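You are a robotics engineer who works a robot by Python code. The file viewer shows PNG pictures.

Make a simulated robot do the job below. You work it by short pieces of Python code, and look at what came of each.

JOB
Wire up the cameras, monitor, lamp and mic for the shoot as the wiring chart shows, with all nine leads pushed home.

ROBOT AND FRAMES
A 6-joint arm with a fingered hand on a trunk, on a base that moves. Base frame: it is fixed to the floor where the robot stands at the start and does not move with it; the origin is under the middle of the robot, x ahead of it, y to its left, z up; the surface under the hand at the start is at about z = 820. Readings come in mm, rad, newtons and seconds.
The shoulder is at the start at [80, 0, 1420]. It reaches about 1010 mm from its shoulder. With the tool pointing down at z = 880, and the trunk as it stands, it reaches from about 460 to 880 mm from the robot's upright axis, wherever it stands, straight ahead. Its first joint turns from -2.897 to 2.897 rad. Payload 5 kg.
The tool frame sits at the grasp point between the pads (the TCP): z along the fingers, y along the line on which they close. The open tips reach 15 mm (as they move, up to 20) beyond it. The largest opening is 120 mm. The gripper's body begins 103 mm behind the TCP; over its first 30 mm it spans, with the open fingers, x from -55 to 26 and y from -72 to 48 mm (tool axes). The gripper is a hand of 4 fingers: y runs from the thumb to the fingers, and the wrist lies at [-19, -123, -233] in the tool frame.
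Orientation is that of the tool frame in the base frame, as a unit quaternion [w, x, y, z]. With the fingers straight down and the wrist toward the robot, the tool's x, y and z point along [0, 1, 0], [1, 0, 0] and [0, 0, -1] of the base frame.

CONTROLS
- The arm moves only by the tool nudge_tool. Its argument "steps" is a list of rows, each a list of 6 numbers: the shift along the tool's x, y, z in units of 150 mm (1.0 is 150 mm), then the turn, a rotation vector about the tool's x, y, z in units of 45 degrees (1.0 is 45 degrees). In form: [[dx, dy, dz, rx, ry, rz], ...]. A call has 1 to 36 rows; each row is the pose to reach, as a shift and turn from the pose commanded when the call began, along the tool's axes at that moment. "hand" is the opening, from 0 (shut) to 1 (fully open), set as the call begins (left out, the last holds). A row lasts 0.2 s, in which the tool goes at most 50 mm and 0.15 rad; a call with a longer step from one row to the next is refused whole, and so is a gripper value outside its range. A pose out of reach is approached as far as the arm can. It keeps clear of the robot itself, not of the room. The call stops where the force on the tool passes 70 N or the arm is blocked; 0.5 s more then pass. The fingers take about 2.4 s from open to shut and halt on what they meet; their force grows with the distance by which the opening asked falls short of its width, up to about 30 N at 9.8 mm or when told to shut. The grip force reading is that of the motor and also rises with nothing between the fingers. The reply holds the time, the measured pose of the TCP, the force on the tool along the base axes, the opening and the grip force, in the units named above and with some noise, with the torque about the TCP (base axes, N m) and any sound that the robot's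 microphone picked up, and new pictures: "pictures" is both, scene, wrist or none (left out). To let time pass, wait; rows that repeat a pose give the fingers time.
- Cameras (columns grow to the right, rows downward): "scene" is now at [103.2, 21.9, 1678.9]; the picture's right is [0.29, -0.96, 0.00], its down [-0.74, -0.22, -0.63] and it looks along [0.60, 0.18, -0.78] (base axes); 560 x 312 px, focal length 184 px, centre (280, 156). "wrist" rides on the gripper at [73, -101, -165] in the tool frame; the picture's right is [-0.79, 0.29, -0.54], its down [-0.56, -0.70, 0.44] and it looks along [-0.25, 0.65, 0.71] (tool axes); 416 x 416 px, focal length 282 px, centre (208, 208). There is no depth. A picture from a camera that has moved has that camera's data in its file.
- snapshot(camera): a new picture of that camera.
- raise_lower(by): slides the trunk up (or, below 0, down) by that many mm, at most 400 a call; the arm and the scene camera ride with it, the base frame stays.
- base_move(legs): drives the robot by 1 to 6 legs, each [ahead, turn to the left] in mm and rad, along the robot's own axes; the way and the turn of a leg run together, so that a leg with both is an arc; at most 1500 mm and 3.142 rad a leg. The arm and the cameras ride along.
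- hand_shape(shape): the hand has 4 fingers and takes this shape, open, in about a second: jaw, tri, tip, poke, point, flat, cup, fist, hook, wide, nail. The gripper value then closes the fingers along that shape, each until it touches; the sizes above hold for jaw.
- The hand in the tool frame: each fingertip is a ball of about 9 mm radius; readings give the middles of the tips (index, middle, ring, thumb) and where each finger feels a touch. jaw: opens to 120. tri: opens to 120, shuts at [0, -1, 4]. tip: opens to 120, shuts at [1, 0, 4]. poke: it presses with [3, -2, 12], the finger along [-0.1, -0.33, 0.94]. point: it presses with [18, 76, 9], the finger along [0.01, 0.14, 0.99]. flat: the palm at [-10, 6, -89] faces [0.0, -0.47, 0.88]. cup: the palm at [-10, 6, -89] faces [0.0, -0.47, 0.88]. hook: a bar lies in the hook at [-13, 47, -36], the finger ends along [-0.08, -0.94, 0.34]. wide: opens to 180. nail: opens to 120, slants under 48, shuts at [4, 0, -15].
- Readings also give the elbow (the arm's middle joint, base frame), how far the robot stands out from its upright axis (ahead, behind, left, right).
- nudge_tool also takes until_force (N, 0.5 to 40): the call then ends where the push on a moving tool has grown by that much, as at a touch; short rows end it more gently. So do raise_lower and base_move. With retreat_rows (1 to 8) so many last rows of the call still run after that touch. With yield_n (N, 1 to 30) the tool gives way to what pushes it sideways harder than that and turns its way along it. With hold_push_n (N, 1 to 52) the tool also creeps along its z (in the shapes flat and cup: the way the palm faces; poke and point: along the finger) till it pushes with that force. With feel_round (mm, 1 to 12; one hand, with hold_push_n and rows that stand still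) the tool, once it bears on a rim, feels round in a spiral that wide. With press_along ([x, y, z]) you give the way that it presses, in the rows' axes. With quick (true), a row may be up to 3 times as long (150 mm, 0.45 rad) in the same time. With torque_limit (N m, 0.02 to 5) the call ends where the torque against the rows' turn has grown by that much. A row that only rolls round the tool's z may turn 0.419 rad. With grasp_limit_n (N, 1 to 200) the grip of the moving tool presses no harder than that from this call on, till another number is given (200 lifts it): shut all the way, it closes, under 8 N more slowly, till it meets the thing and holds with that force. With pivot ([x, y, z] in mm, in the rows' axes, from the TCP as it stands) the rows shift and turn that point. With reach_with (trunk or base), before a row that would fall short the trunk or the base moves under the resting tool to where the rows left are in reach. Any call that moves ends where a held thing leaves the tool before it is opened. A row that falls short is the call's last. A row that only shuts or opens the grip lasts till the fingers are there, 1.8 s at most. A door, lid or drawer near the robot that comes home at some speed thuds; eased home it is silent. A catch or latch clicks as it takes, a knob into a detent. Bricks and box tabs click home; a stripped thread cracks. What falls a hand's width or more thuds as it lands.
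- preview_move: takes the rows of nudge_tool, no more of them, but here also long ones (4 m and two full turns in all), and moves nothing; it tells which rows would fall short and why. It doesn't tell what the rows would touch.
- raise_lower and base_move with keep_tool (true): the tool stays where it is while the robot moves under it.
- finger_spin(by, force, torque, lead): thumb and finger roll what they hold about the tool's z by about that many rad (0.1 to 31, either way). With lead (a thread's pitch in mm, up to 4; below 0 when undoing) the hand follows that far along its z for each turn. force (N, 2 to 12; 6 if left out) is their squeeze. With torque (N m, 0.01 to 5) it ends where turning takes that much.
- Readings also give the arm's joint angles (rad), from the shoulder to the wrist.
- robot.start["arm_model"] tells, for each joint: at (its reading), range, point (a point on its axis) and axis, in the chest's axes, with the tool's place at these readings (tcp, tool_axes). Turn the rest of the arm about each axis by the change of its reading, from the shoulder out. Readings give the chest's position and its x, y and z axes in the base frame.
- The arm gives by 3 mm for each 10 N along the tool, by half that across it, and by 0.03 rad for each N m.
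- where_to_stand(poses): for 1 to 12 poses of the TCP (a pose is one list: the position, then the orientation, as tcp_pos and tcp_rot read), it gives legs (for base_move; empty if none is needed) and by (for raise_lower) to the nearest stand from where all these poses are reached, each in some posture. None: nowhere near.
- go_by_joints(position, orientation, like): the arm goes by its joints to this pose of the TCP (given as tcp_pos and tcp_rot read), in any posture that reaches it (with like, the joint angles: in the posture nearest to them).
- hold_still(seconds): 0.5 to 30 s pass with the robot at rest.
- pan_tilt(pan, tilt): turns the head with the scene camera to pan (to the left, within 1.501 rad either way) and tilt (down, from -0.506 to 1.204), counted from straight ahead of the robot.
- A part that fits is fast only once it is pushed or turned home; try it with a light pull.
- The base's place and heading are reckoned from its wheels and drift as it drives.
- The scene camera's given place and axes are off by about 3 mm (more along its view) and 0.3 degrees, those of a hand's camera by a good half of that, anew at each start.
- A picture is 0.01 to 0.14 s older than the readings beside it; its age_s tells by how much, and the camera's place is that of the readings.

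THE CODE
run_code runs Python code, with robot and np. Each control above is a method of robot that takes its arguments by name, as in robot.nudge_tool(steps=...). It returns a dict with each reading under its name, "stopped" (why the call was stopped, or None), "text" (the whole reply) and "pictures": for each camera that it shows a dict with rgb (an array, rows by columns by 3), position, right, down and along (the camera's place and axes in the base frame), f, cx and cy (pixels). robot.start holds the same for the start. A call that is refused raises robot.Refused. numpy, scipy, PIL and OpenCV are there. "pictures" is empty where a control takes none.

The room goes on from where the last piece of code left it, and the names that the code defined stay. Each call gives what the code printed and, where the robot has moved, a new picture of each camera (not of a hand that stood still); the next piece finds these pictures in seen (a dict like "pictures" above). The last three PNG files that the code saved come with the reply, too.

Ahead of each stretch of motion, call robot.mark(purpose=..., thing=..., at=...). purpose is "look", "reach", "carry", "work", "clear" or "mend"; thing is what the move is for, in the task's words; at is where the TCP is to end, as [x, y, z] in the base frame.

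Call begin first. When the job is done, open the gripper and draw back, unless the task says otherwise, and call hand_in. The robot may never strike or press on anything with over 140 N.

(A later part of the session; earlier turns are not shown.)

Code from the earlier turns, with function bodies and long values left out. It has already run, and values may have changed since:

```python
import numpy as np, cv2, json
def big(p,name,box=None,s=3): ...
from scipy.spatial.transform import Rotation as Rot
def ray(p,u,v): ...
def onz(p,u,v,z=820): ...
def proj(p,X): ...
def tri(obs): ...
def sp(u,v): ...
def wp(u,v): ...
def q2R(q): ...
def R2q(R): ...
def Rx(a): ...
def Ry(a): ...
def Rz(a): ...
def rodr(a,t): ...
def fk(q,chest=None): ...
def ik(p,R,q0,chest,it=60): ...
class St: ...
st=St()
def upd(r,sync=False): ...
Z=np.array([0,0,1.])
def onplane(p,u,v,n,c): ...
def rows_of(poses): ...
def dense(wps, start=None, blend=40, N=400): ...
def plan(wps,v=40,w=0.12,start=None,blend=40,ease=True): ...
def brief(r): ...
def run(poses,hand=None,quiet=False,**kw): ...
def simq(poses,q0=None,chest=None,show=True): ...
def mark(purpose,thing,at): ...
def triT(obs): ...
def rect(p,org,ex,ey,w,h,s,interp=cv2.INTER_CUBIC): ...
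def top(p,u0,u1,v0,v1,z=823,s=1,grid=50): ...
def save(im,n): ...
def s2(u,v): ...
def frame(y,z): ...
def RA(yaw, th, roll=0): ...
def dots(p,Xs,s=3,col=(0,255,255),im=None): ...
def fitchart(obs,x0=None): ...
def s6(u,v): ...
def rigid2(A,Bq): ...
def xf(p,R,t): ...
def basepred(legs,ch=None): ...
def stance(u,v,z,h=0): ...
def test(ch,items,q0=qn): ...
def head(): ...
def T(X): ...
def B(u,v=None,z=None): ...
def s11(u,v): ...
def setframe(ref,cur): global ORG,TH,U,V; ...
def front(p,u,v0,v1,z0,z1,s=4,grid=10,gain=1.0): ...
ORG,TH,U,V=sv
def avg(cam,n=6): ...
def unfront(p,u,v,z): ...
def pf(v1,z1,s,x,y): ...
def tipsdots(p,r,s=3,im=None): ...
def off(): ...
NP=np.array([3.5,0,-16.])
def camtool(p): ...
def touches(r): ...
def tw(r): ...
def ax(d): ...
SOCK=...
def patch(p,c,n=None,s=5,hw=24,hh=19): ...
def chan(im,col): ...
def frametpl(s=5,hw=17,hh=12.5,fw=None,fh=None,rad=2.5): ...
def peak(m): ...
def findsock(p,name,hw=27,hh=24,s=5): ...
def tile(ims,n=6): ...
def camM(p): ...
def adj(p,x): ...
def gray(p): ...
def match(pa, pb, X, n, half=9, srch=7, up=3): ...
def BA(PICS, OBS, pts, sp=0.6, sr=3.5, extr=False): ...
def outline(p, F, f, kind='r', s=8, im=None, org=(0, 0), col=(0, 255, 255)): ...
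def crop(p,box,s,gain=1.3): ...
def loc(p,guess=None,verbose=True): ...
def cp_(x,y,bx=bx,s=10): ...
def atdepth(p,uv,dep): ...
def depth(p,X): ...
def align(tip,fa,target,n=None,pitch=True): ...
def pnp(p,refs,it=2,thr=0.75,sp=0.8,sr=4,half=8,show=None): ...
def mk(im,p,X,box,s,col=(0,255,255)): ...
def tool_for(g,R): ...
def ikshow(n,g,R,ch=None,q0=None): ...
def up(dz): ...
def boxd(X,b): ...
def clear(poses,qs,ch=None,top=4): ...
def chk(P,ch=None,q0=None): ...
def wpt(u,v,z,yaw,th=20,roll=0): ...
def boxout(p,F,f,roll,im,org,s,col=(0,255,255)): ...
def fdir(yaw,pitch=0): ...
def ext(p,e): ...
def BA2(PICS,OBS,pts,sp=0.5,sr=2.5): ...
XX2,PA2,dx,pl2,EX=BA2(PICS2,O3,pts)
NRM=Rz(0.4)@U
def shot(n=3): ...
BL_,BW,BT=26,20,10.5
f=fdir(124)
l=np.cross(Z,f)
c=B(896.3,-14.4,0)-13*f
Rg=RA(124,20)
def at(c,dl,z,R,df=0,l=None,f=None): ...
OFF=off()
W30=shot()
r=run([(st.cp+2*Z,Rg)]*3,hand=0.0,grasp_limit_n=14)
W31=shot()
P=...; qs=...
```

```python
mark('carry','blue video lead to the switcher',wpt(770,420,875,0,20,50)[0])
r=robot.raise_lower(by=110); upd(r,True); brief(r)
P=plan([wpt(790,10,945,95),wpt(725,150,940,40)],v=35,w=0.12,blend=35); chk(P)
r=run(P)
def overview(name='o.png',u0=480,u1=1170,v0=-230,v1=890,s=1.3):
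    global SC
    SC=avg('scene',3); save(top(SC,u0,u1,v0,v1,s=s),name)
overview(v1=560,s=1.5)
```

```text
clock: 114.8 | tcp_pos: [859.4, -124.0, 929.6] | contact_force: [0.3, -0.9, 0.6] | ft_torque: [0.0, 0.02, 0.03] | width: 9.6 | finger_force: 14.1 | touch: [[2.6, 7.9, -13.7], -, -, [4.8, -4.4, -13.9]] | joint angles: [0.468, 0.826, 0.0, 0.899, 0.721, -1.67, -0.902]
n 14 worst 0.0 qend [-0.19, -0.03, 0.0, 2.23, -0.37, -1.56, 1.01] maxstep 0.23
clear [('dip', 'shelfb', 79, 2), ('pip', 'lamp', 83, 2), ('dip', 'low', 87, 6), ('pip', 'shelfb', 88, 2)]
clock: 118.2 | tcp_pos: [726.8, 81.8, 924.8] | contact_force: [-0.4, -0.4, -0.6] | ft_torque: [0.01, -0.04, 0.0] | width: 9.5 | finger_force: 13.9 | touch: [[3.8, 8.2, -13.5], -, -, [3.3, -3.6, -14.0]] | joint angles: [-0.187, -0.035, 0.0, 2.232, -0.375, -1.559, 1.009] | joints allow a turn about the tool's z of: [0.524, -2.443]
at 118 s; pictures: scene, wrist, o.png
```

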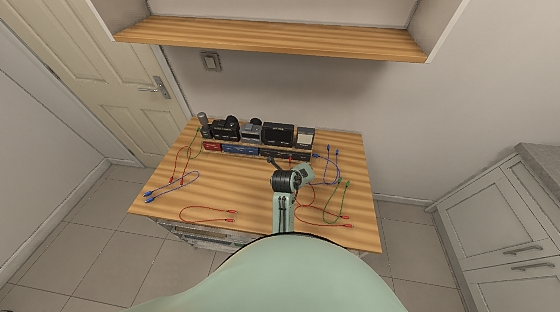

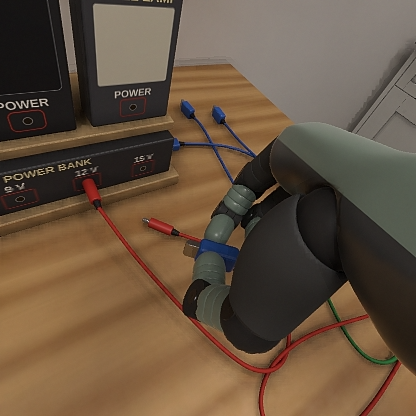

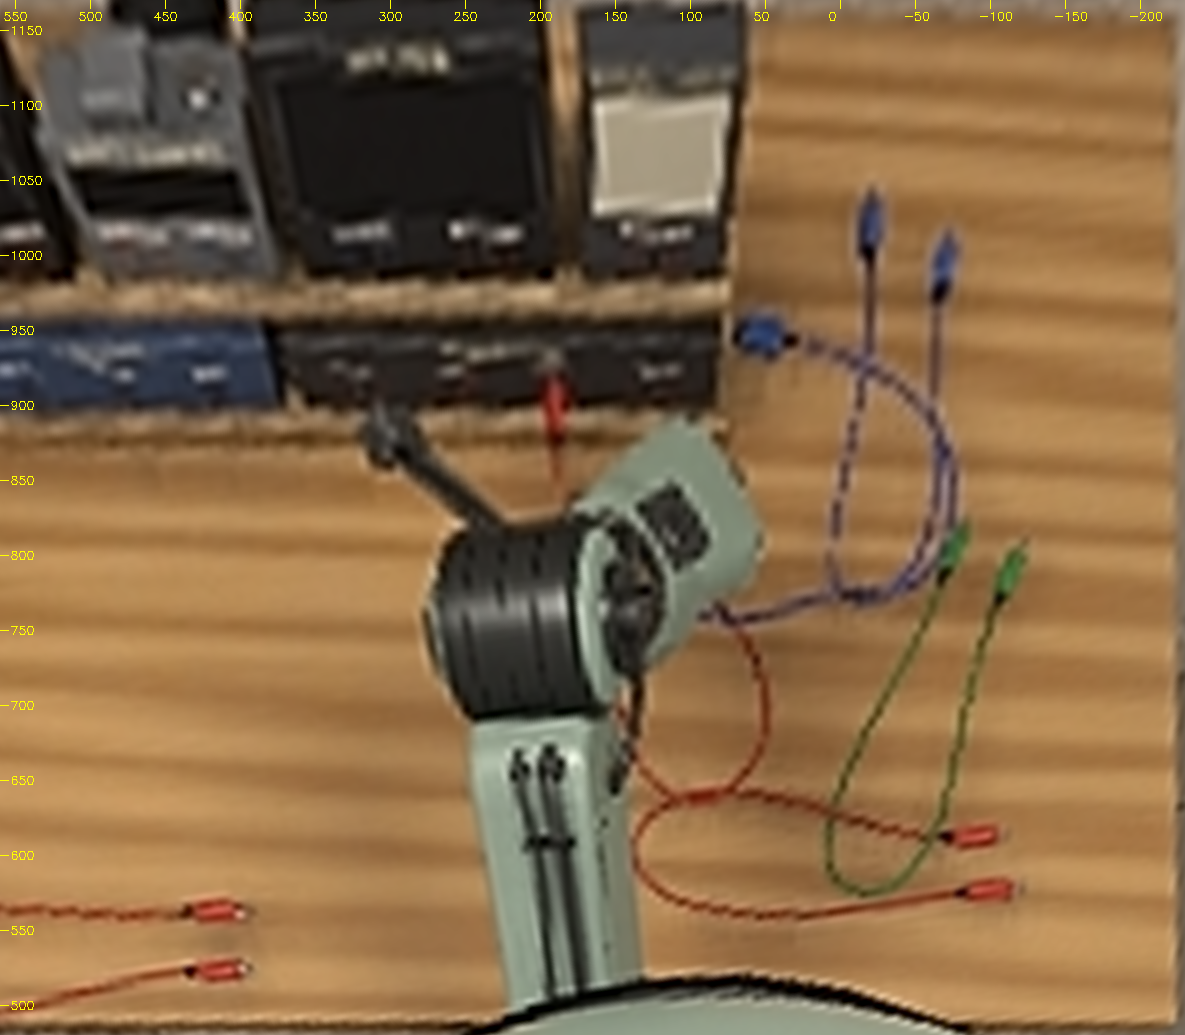

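```python
P=plan([wpt(700,300,885,25)],v=25,w=0.12); chk(P)
r=run(P)
overview(v1=560,s=1.5)
```

```text
n 8 worst 0.0 qend [-0.69, 0.06, 0.0, 1.95, -0.72, -1.76, 1.66] maxstep 0.1
clear [('thk', 'table', 62, 7), ('ring', 'table', 64, 7), ('dip', 'table', 65, 7), ('ringp', 'table', 68, 7)]
clock: 123.9 | tcp_pos: [716.7, 236.6, 868.3] | contact_force: [-0.3, -0.4, 0.1] | ft_torque: [0.01, -0.01, 0.03] | width: 8.9 | finger_force: 14.1 | touch: [[3.9, 7.7, -14.4], -, -, [4.1, -3.8, -15.6]] | joint angles: [-0.7, 0.052, 0.0, 1.955, -0.716, -1.754, 1.667] | joints allow a turn about the tool's z of: [0.349, -3.316]
at 124 s; pictures: scene, wrist, o.png
```

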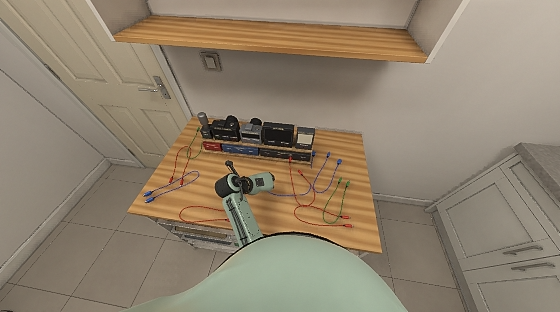

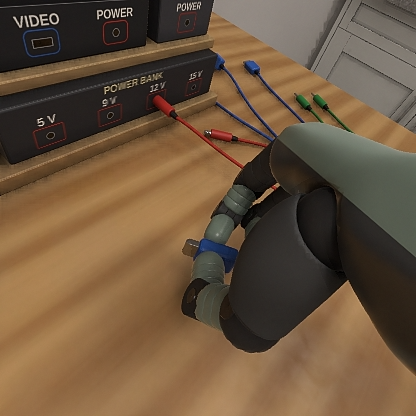

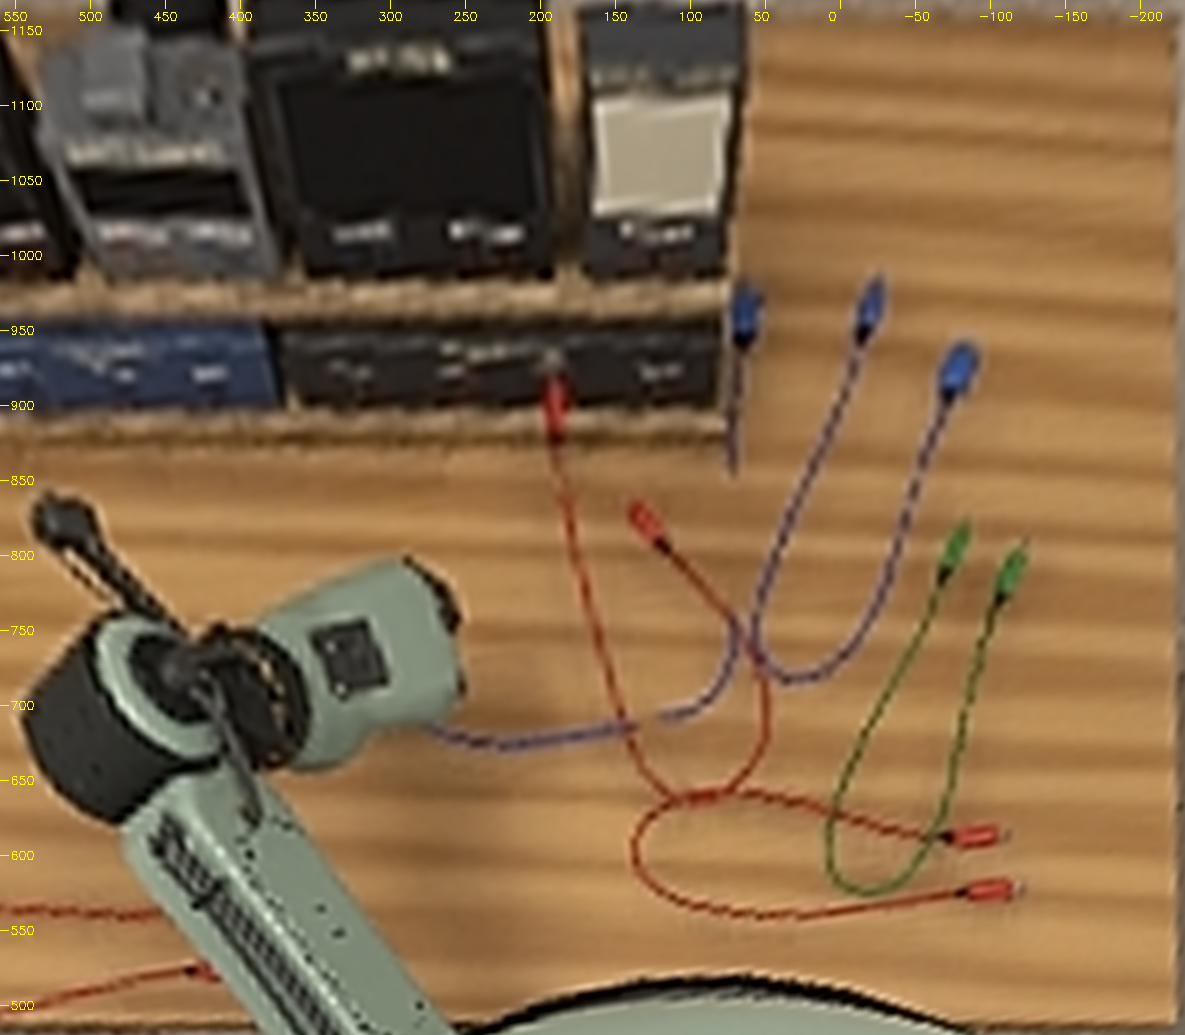

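```python
W32=shot()
P=plan([wpt(745,400,872,5,20,30),wpt(755,410,856,0,20,40)],v=25,w=0.12,blend=15); chk(P)
r=run(P)
W33=shot()
r=run(plan([(st.cp-24*Z,st.cR)],v=3,ease=False),until_force=2.5)
print(T(st.p+st.R@NP),tw(r),r.get('touch'))
W34=shot(); save(np.hstack([crop(W33,(0,0,416,416),2,1.1),crop(W34,(120,160,328,368),4,1.2)]),'a1.png')
```

```text
n 9 worst 0.0 qend [-0.58, 0.26, 0.0, 1.7, -0.12, -1.71, 2.29] maxstep 0.09
clear [('ringp', 'table', 7, 8), ('dip', 'table', 8, 8), ('pip', 'table', 14, 8), ('ring', 'table', 17, 8)]
clock: 125.9 | tcp_pos: [783.1, 348.1, 844.2] | contact_force: [0.0, 0.0, 0.4] | ft_torque: [0.03, 0.0, -0.04] | width: 8.7 | finger_force: 13.7 | touch: [[3.5, 8.1, -14.0], -, -, [3.4, -4.5, -14.0]] | joint angles: [-0.581, 0.258, 0.0, 1.703, -0.122, -1.707, 2.288] | joints allow a turn about the tool's z of: [0.873, -1.571]
STOPPED stopped in row 5: the force on the tool changed by as much as was asked; the commanded pose now lies on the row's line, as far along as the tool got
clock: 127.9 | tcp_pos: [784.9, 348.6, 836.4] | contact_force: [0.4, 0.4, 0.2] | ft_torque: [-0.05, -0.02, 0.04] | width: 8.6 | finger_force: 14.3 | touch: [[3.4, 7.9, -14.1], -, -, [4.8, -3.8, -15.2]] | joint angles: [-0.585, 0.255, 0.0, 1.682, -0.124, -1.684, 2.292] | joints allow a turn about the tool's z of: [0.873, -1.571] | stopped in row 5: the force on the tool changed by as much as was asked; the commanded pose now lies on the row's line, as far along as the tool got
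[755.8 411.1 848.8] [[756.3, 406.2, 842.4], None, None, [757.3, 414.2, 851.1]] [[3.4, 7.9, -14.1], None, None, [4.8, -3.8, -15.2]]
at 128 s; pictures: scene, wrist, a1.png
```

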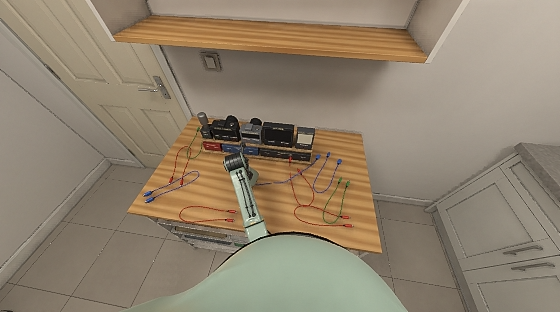

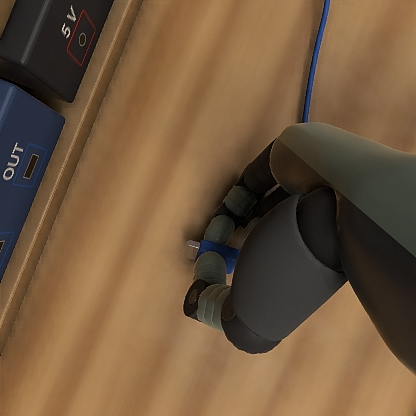

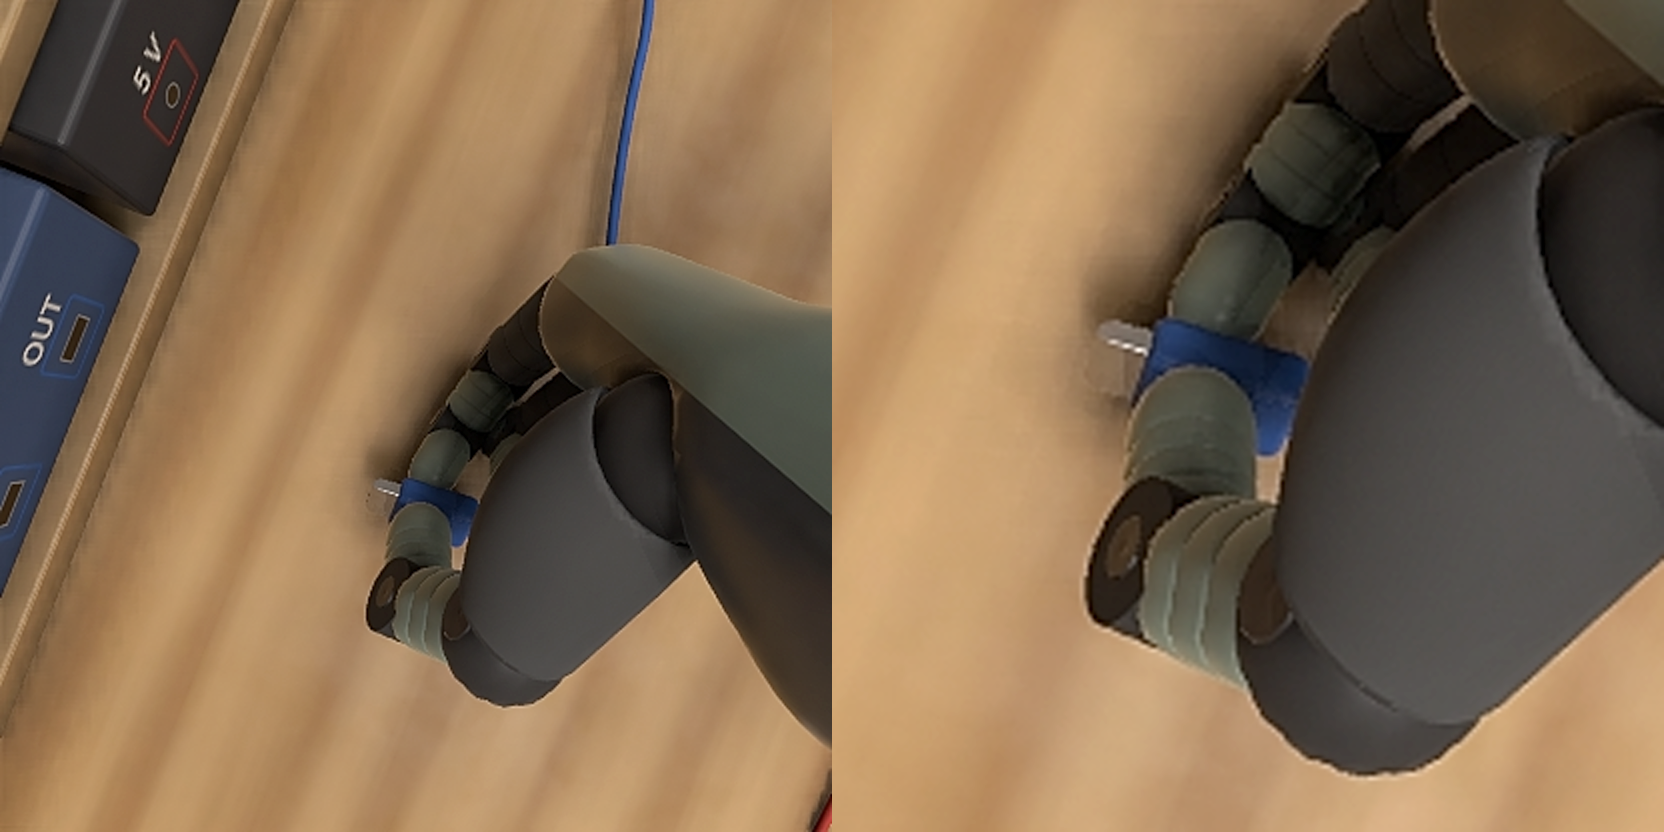

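```python
g0=st.cp+st.cR@NP
r=run([(st.cp+2*Z-3*V,st.cR),(st.cp+3*Z-7*V,st.cR),(st.cp+3*Z-11*V,st.cR)],hand=0.26)
W35=shot(); save(crop(W35,(120,160,328,368),4,1.2),'a1.png')
```

```text
clock: 132.7 | tcp_pos: [783.2, 338.8, 839.5] | contact_force: [-0.1, 1.8, 5.4] | ft_torque: [-0.21, 0.03, -0.02] | width: 31.5 | finger_force: 0.0 | touch: [[-1.3, 48.0, -15.3], -, -, -] | joint angles: [-0.564, 0.244, 0.0, 1.71, -0.12, -1.698, 2.271] | joints allow a turn about the tool's z of: [0.873, -1.571]
at 133 s; pictures: scene, wrist, a1.png
```

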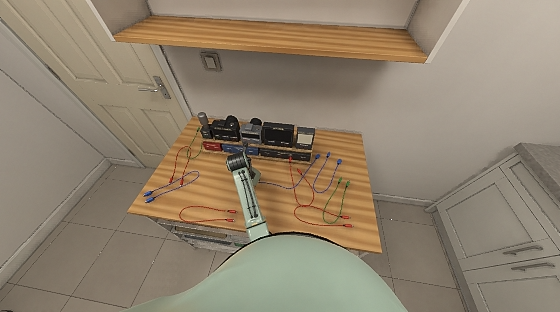

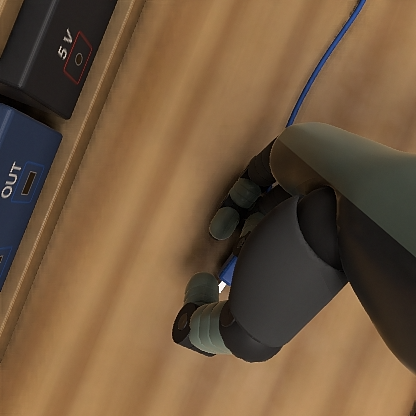

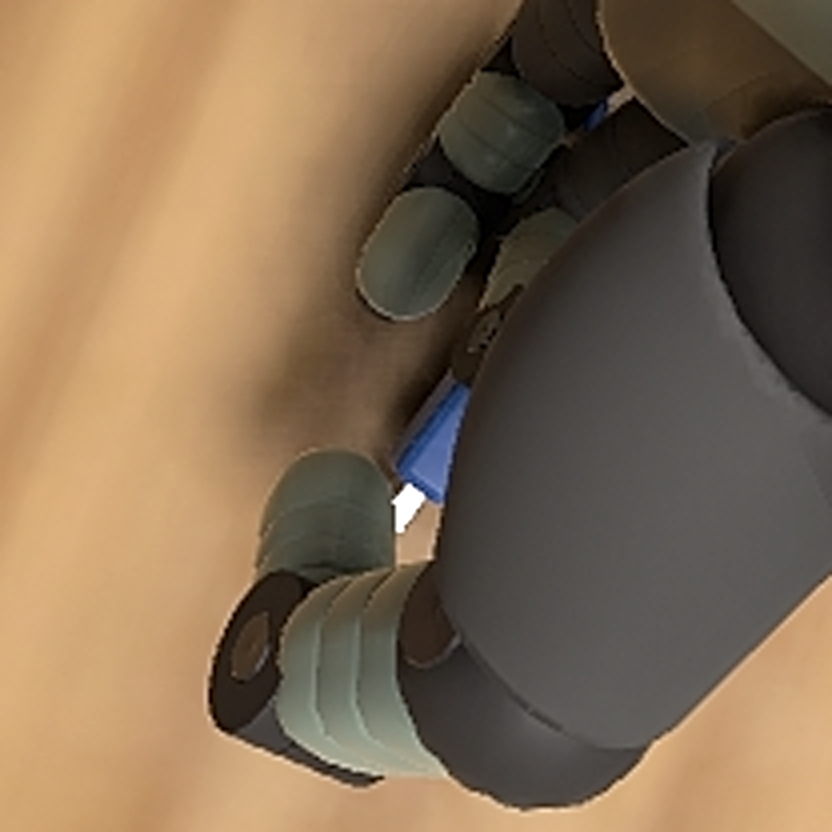

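```python
mark('reach','blue video lead',B(735,405,831))
print(T(onz(W35,120+420/4,160+485/4,835)))
P=plan([(st.cp+22*Z,st.cR),wpt(735,390,885,70,22,0)],v=25,w=0.13,blend=15); chk(P)
r=run(P,hand=0.3)
W36=shot(); save(np.hstack([crop(W36,(0,0,416,416),2,1.1),cv2.resize(top(W36,680,800,340,460,z=826,s=6,grid=10),(832,832))]),'a1.png')
overview(v1=560,s=1.2)
```

```text
[735.6 416.6 835. ]
n 13 worst 0.0 qend [-0.58, 0.05, 0.0, 1.95, -0.28, -1.32, 0.98] maxstep 0.12
clear [('ringp', 'table', 14, 0), ('dip', 'table', 15, 0), ('pip', 'table', 22, 0), ('ring', 'table', 24, 0)]
clock: 135.7 | tcp_pos: [758.9, 320.8, 867.3] | contact_force: [-1.0, 0.1, -0.9] | ft_torque: [-0.01, 0.0, 0.0] | width: 35.9 | finger_force: 0.1 | joint angles: [-0.583, 0.049, 0.0, 1.948, -0.284, -1.318, 0.983] | joints allow a turn about the tool's z of: [1.047, -2.793]
at 136 s; pictures: scene, wrist, a1.png, o.png
```

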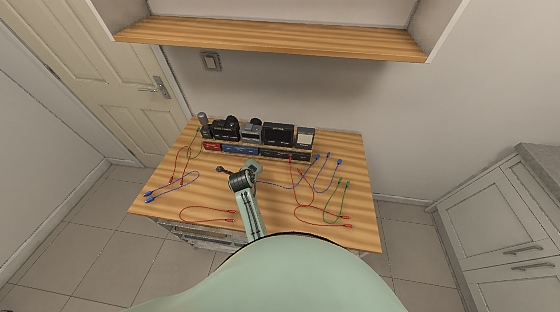

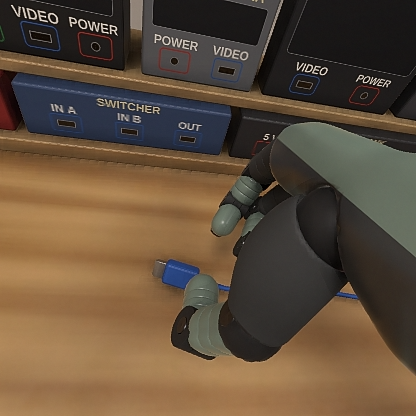

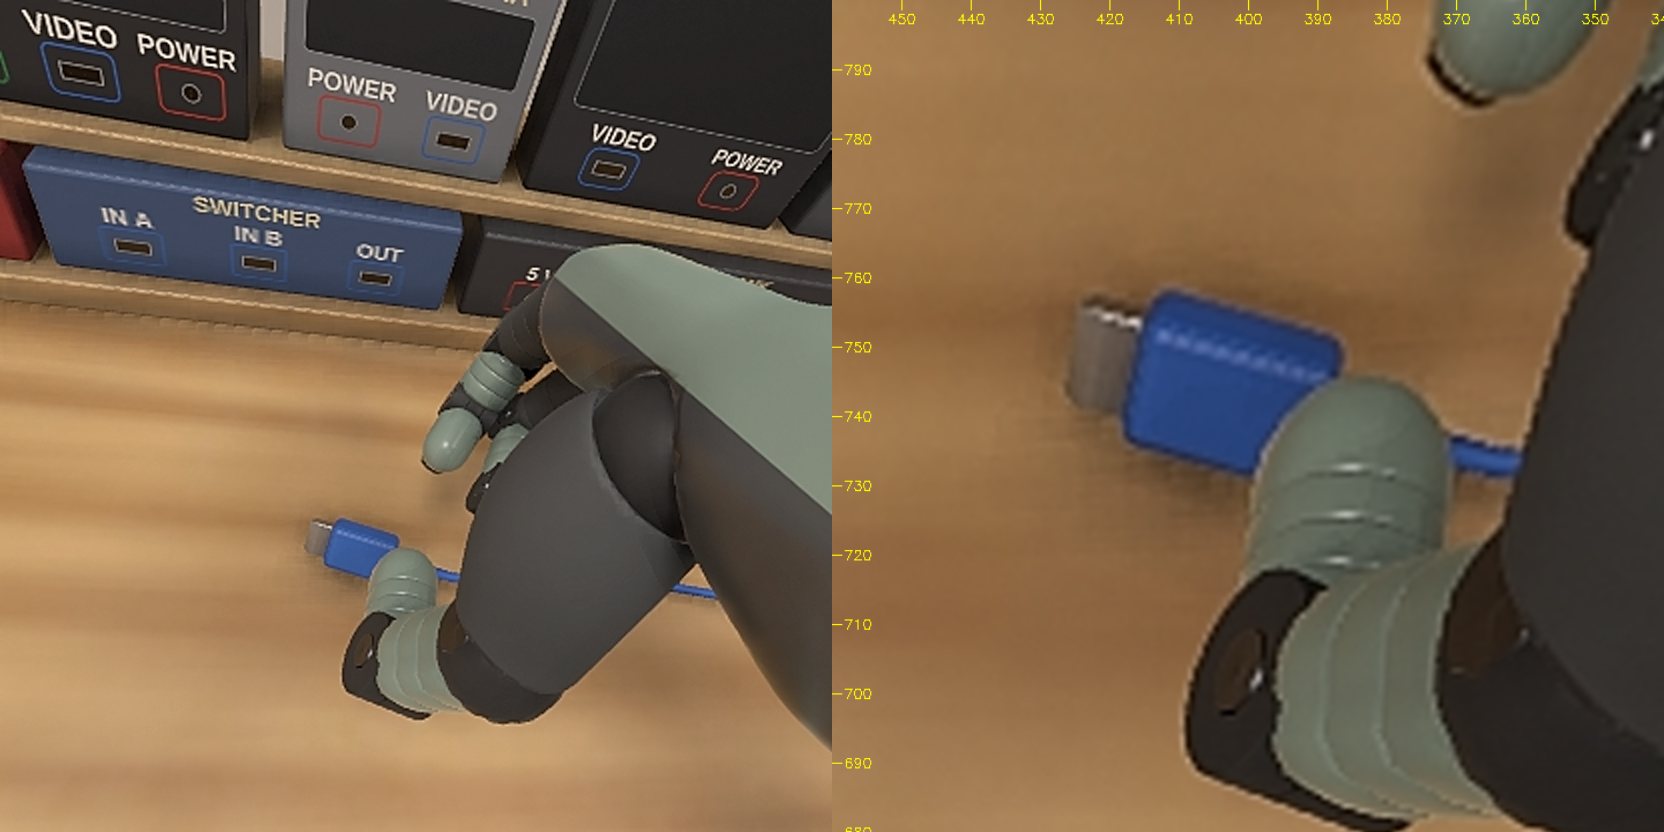

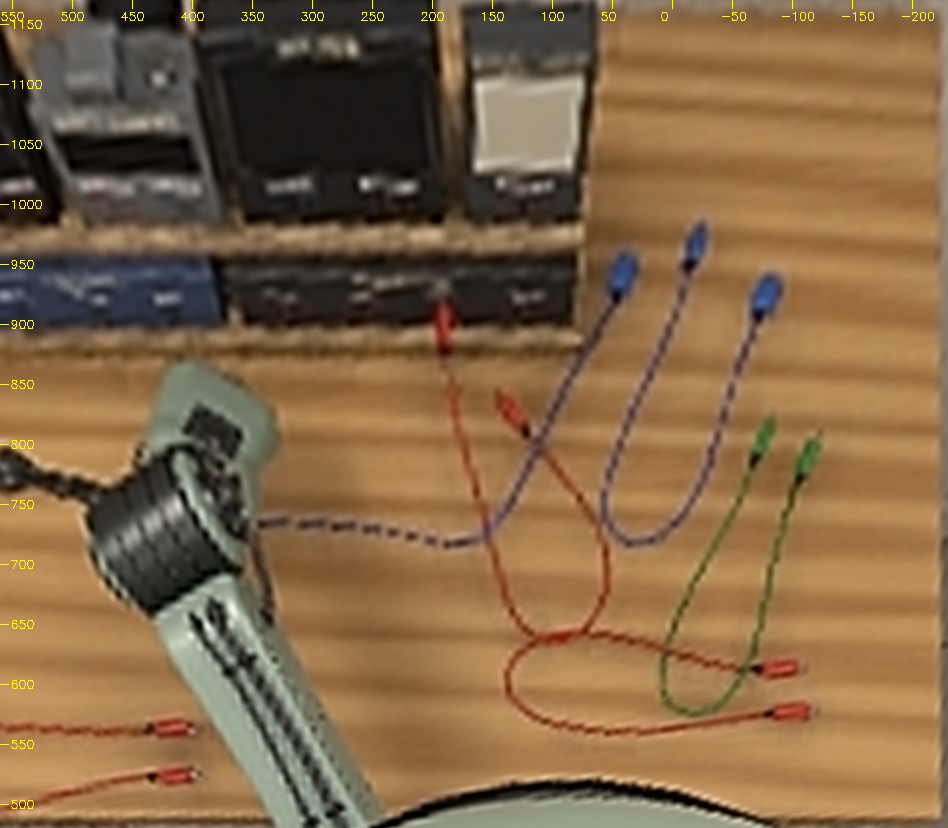

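```python
def bluemask(p):
    f=p['rgb'].astype(np.float32); return np.clip(((f[...,2]-f[...,0])/(f.sum(2)+30)-0.02)/0.2,0,1)
def rbox(F,f,roll,rr=1.8):
    l=np.cross(Z,f); l/=np.linalg.norm(l); n=np.cross(f,l); Rr=Rot.from_rotvec(f*np.radians(roll)).as_matrix(); l=Rr@l; n=Rr@n
    return l,n
box=(145,245,225,305); ims=[]
for roll,u in ((90,740),(115,741.5),(130,742.5)):
    im=crop(W36,box,7,1.3); h=10*abs(np.sin(np.radians(roll)))+5.25*abs(np.cos(np.radians(roll)))
    boxout(W36,B(u+4,415.3,820+h),fdir(74),roll,im,box[:2],7); ims.append(im)
save(np.vstack([np.hstack(ims),np.pad(np.hstack([crop(W32,(205,45,285,95),8,1.3),crop(SC,(305,145,350,173),14,1.2)[:400].repeat(1,0)[:392].__class__ and cv2.resize(crop(SC,(305,145,350,173),14,1.2),(640,400))]),((0,0),(0,400),(0,0)))]),'a1.png')
```

```text
at 136 s; pictures: a1.png
```

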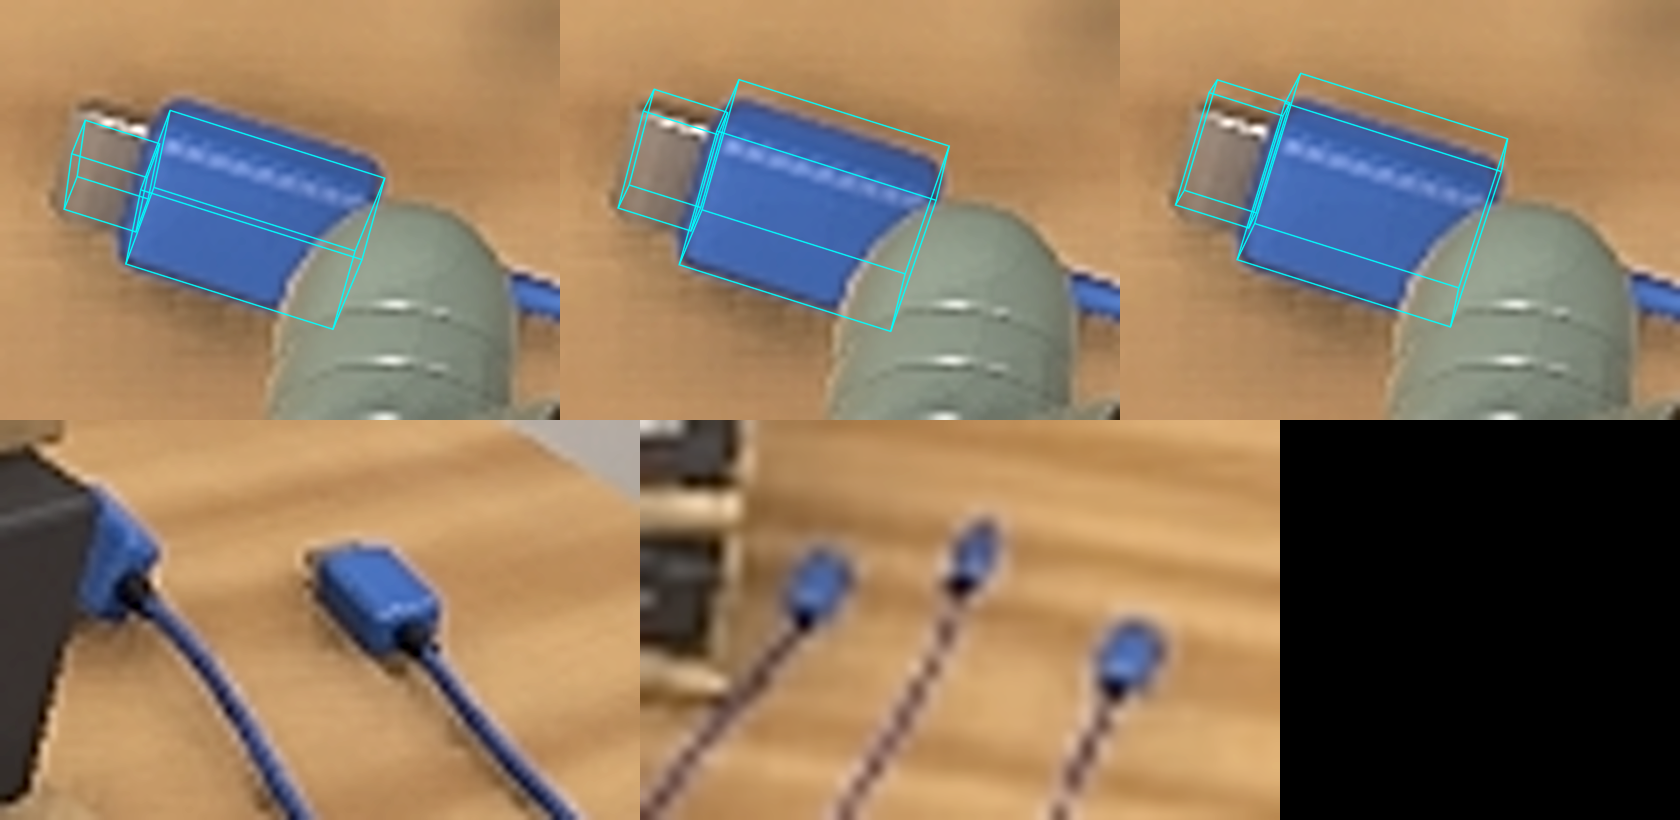

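```python
f=fdir(74); c=B(744.5,415.3,0)-13*f; Rg=RA(74,22); OFF=off()
mark('work','blue video lead, lay its plug flat',at(c,-38,844,Rg)[0])
P=plan([at(c,-10,862,Rg),at(c,-12,851,Rg)],v=15,blend=5); r=run(P,quiet=True)
r=run(plan([at(c,-24,849.5,Rg),at(c,-36,845,Rg),at(c,-39,843,Rg)],v=3.5,blend=3,ease=False),until_force=5)
print(T(st.p+st.R@NP),tw(r))
W37=shot()
r=run(plan([at(c,-30,849,Rg),at(c,-12,848,Rg,-3)],v=12,blend=4))
W38=shot(); save(np.hstack([crop(w,(130,190,270,330),5) for w in (W37,W38)]),'a1.png')
```

```text
clock: 139.1 | tcp_pos: [804.1, 320.8, 827.9] | contact_force: [0.9, 0.5, 0.3] | ft_torque: [-0.03, -0.02, 0.01] | width: 35.9 | finger_force: 0.0 | joint angles: [-0.508, 0.119, 0.0, 1.742, -0.195, -1.148, 0.883] | joints allow a turn about the tool's z of: [1.745, -3.491]
[779.  392.9 844. ] []
clock: 140.1 | tcp_pos: [776.7, 329.4, 831.4] | contact_force: [0.5, 0.5, 0.1] | ft_torque: [0.0, 0.02, 0.01] | width: 35.9 | finger_force: 0.1 | joint angles: [-0.55, 0.068, 0.0, 1.817, -0.225, -1.18, 0.92] | joints allow a turn about the tool's z of: [1.396, -3.142]
at 140 s; pictures: scene, wrist, a1.png
```

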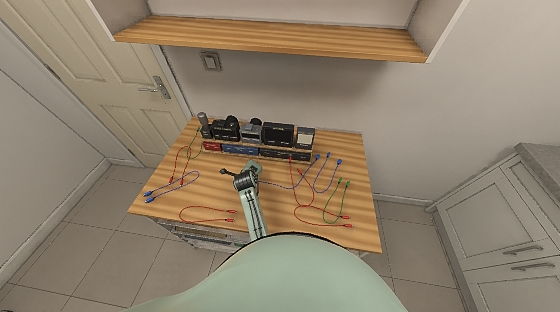

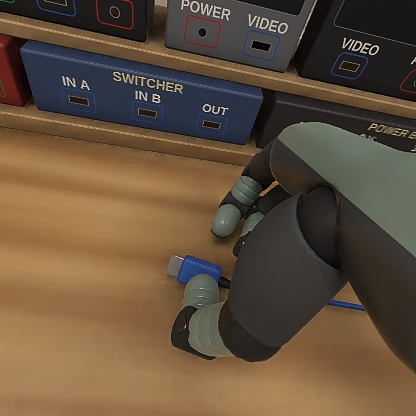

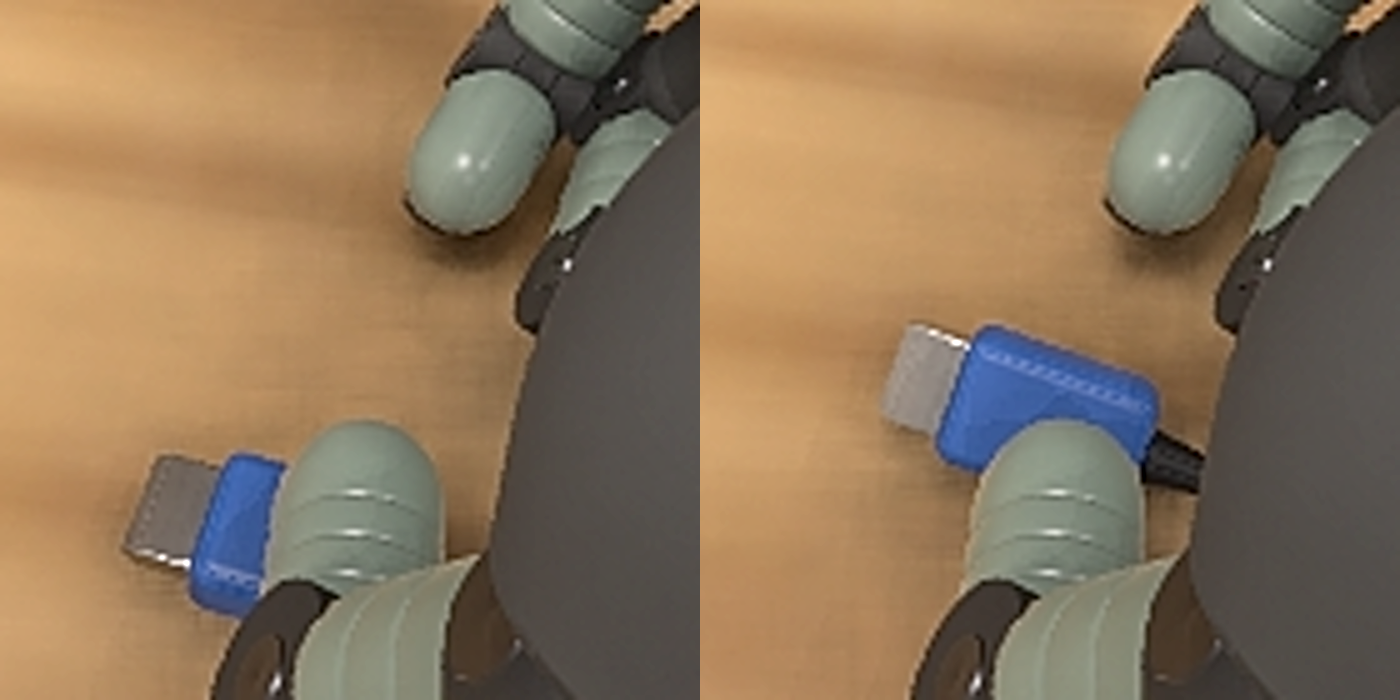

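```python
def rrect_pts(F,f,roll,rr=1.8):
    l,n=rbox(F,f,roll); cs=[]
    for i in (1,-1):
        for j in (1,-1):
            for k in (0,1): cs.append(F+i*(BW/2-rr)*l+j*(BT/2-rr)*n-(rr if k==0 else BL_-rr)*f)
    return np.array(cs),rr
box=(155,240,235,300); ims=[]
for roll,u,v in ((115,746,415.5),(125,747,415.5),(140,748,415.5)):
    im=crop(W38,box,7,1.3); h=10*abs(np.sin(np.radians(roll)))+5.25*abs(np.cos(np.radians(roll)))
    boxout(W38,B(u,v,820+h-0.7),fdir(73),roll,im,box[:2],7); ims.append(im)
save(np.hstack(ims),'a2.png')
ikshow('t35',B(752,405,831),RA(73,35)); ikshow('OUT',B(875,402,860),RA(0,35))
```

```text
t35     [-0.5, -0.0, 0.0, 1.77, -0.09, -0.91, 0.98] 0.0 0.0 elbow [285. 156. 969.] wrist [593. 304. 996.]
OUT     [-0.73, 0.65, 0.0, 0.88, -0.86, -1.57, 2.48] 0.0 0.0 elbow [ 468.  313. 1076.] wrist [ 732.  525. 1025.]
at 140 s; pictures: a2.png
```

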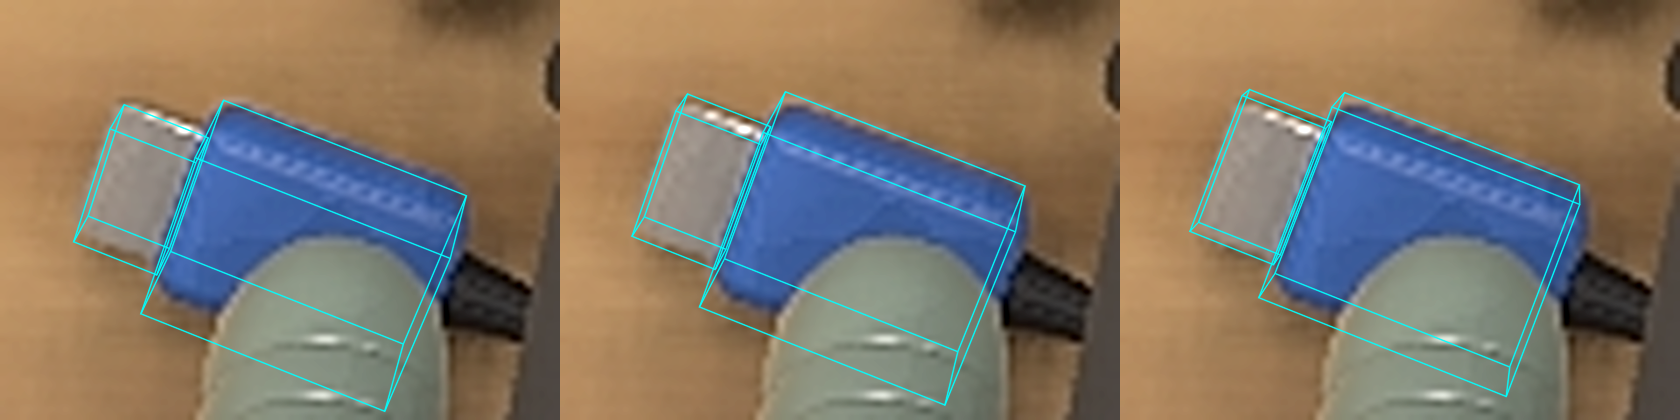

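```python
f=fdir(73.5); l=np.cross(Z,f); piv=B(746.8,415,0)-8*f+1.4*l; Rg=RA(73.5,35); OFF=off()
mark('reach','blue video lead',at(piv,-10,831,Rg)[0])
P=plan([at(piv,6,856,Rg),at(piv,8,845,Rg)],v=12,w=0.1,blend=5); r=run(P,hand=0.34,quiet=True)
print(T(st.p+st.R@NP),T(piv+8*l)); OFF=off()
r=run(plan([at(piv,7,840,Rg),at(piv,0,837.5,Rg),at(piv,-6,833.5,Rg),at(piv,-10,830.5,Rg),at(piv,-10.5,828,Rg)],v=2.5,blend=2,ease=False),until_force=4)
print(T(st.p+st.R@NP),'s',(piv-st.p-st.R@NP)@l,tw(r))
W39=shot(); save(crop(W39,(130,190,270,330),5),'a1.png')
```

```text
[736.7 409.5 845.7] [735.5 410.    0. ]
STOPPED stopped in row 11: the force on the tool changed by as much as was asked; the commanded pose now lies on the row's line, as far along as the tool got
clock: 144.2 | tcp_pos: [780.3, 337.0, 817.6] | contact_force: [0.1, 0.1, 1.2] | ft_torque: [-0.09, -0.01, -0.01] | width: 41.2 | finger_force: 0.1 | touch: [-, -, [-45.4, 30.7, -33.4], -] | joint angles: [-0.492, -0.005, 0.0, 1.775, -0.073, -0.915, 0.956] | joints allow a turn about the tool's z of: [2.269, -3.491] | stopped in row 11: the force on the tool changed by as much as was asked; the commanded pose now lies on the row's line, as far along as the tool got
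[752.7 403.5 832.7] s 10.326845692264317 [None, None, [767.9, 346.8, 819.0], None]
at 144 s; pictures: scene, wrist, a1.png
```

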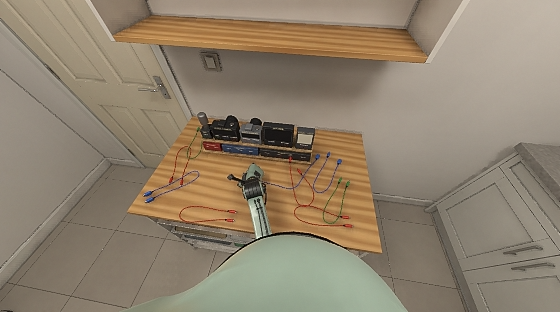

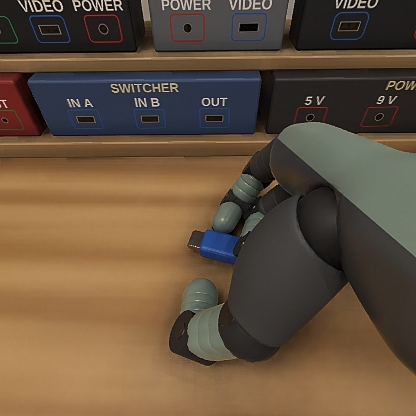

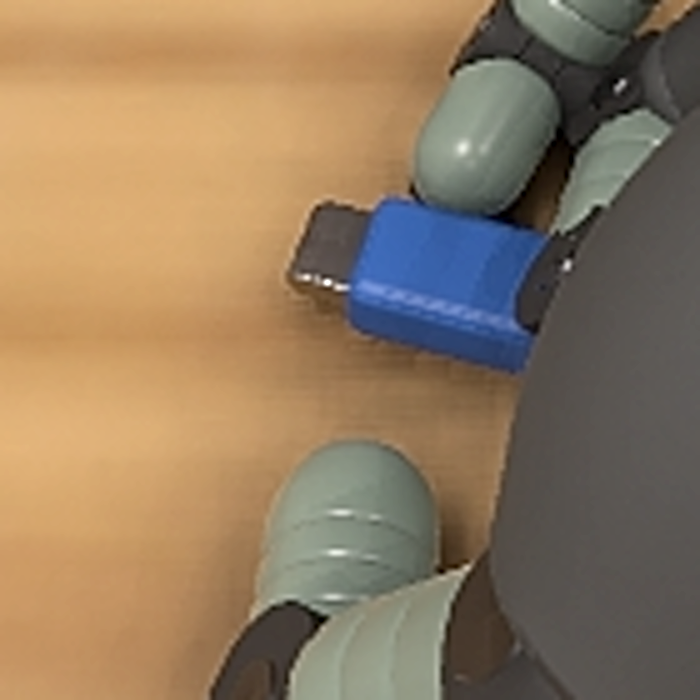

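```python
r=run([(st.cp,st.cR)],hand=0.0,grasp_limit_n=5,hold_push_n=3,press_along=ax(-Z))
print(T(st.p+st.R@NP),r['fingertips'],tw(r))
W40=shot(); save(crop(W40,(130,190,270,330),5),'a1.png')
```

```text
clock: 146.8 | tcp_pos: [779.6, 338.5, 816.0] | contact_force: [1.1, 0.7, 2.9] | ft_torque: [-0.17, -0.01, 0.03] | width: 13.4 | finger_force: 5.9 | touch: [[3.5, 7.8, -16.2], -, [-42.8, 21.9, -35.1], [4.4, -11.4, -14.7]] | joint angles: [-0.492, -0.005, 0.0, 1.77, -0.072, -0.909, 0.955] | joints allow a turn about the tool's z of: [2.269, -3.491]
[751.9 404.9 831.1] [[5.8, 14.8, -14.9], [-11.6, -3.9, -67.6], [-32.1, -6.0, -76.3], [3.3, -19.9, -16.2]] [[759.3, 402.6, 831.3], None, [759.2, 351.8, 820.3], [741.4, 409.5, 830.6]]
at 147 s; pictures: scene, wrist, a1.png
```

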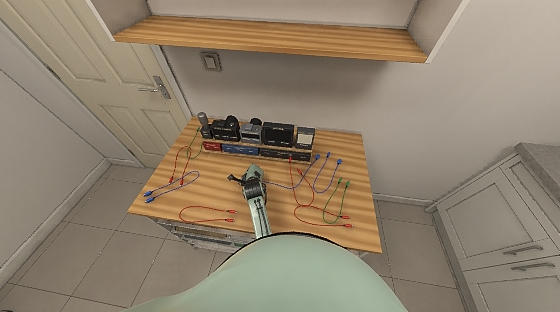

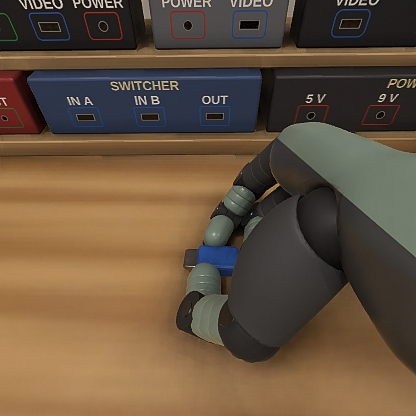

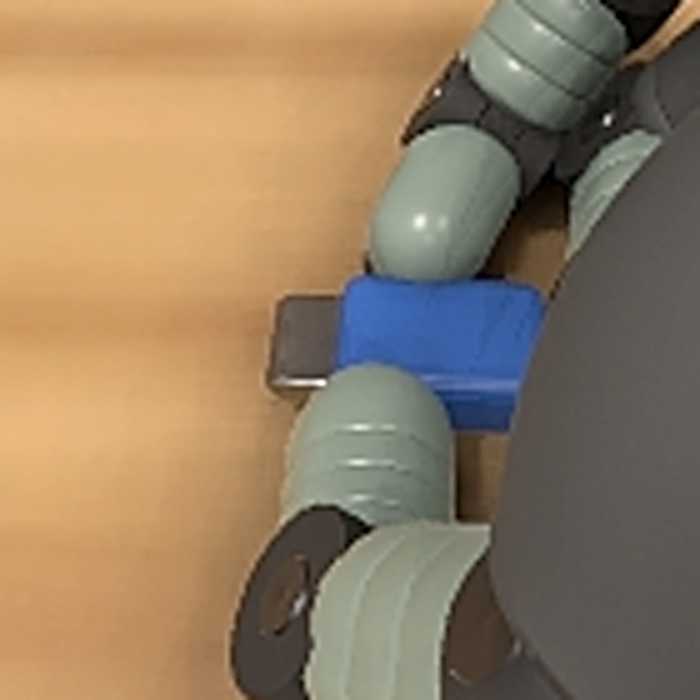

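```python
def uplane(lv,v): return pl2[lv]+pl2[2]*1e-3*(v-180)
for k,(lv,v,col) in {'5V':(0,311,'r'),'OUT':(0,402,'b'),'INB':(0,463,'b'),'INA':(0,526,'b'),'pOUT':(0,603,'g'),'pIN':(0,653,'g'),'monV':(1,295,'b'),'greyV':(1,382,'b'),'greyP':(1,436,'r'),'blackP':(1,499,'r'),'blackV':(1,546,'b'),'blackM':(1,593,'g'),'mic':(1,652,'g')}.items():
    SOCK[k]=[uplane(lv,v),v,pl2[3+lv],col]
NEW=[W32,W33,W36,W38,W39,W40]; ims=[]; NO=[]
for i,p in enumerate(NEW):
    for k in SOCK:
        o=findsock(p,k)
        if o is not None and k not in('12V',):
            if o[1]>0.55: NO.append((i,k,o[0])); 
            if i in (0,2,4): ims.append(cv2.resize(o[2],None,fx=.6,fy=.6))
save(tile(ims,10),'a3.png')
for k in SOCK:
    ob=[(NEW[i],*uv) for i,kk,uv in NO if kk==k]
    if ob: print(k,[i for i,kk,uv in NO if kk==k],[T(onplane(p,u,v,NRM,B(*SOCK[k][:3])@NRM))[1:].round(1).tolist() for p,u,v in ob])
```

```text
15V [0] [[120.8, 858.6]]
9V [0, 4, 5] [[247.4, 858.7], [247.9, 856.2], [249.9, 858.0]]
5V [0, 1, 4, 5] [[311.1, 858.8], [311.3, 854.7], [311.7, 856.8], [313.4, 858.6]]
lamp [0] [[124.4, 924.9]]
monP [0, 2] [[220.8, 925.0], [223.2, 926.1]]
OUT [1, 2, 3, 4, 5] [[401.1, 854.8], [401.5, 858.8], [400.6, 858.0], [400.6, 856.8], [401.7, 858.6]]
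INB [2, 3, 4, 5] [[461.2, 858.4], [460.1, 858.1], [460.6, 856.8], [461.3, 858.3]]
INA [2, 3, 4, 5] [[520.9, 858.1], [519.7, 858.3], [520.5, 857.2], [520.9, 858.8]]
monV [0, 2, 3, 4, 5] [[290.2, 925.0], [292.5, 925.8], [291.3, 924.1], [290.6, 923.3], [292.5, 924.7]]
greyV [2, 3, 4, 5] [[373.9, 925.5], [372.8, 924.3], [372.6, 923.6], [374.0, 924.8]]
blackP [2, 4, 5] [[492.6, 925.0], [491.5, 924.0], [492.3, 925.1]]
blackV [2, 4, 5] [[536.6, 924.8], [536.0, 924.2], [536.0, 925.1]]
at 147 s; pictures: a3.png
```

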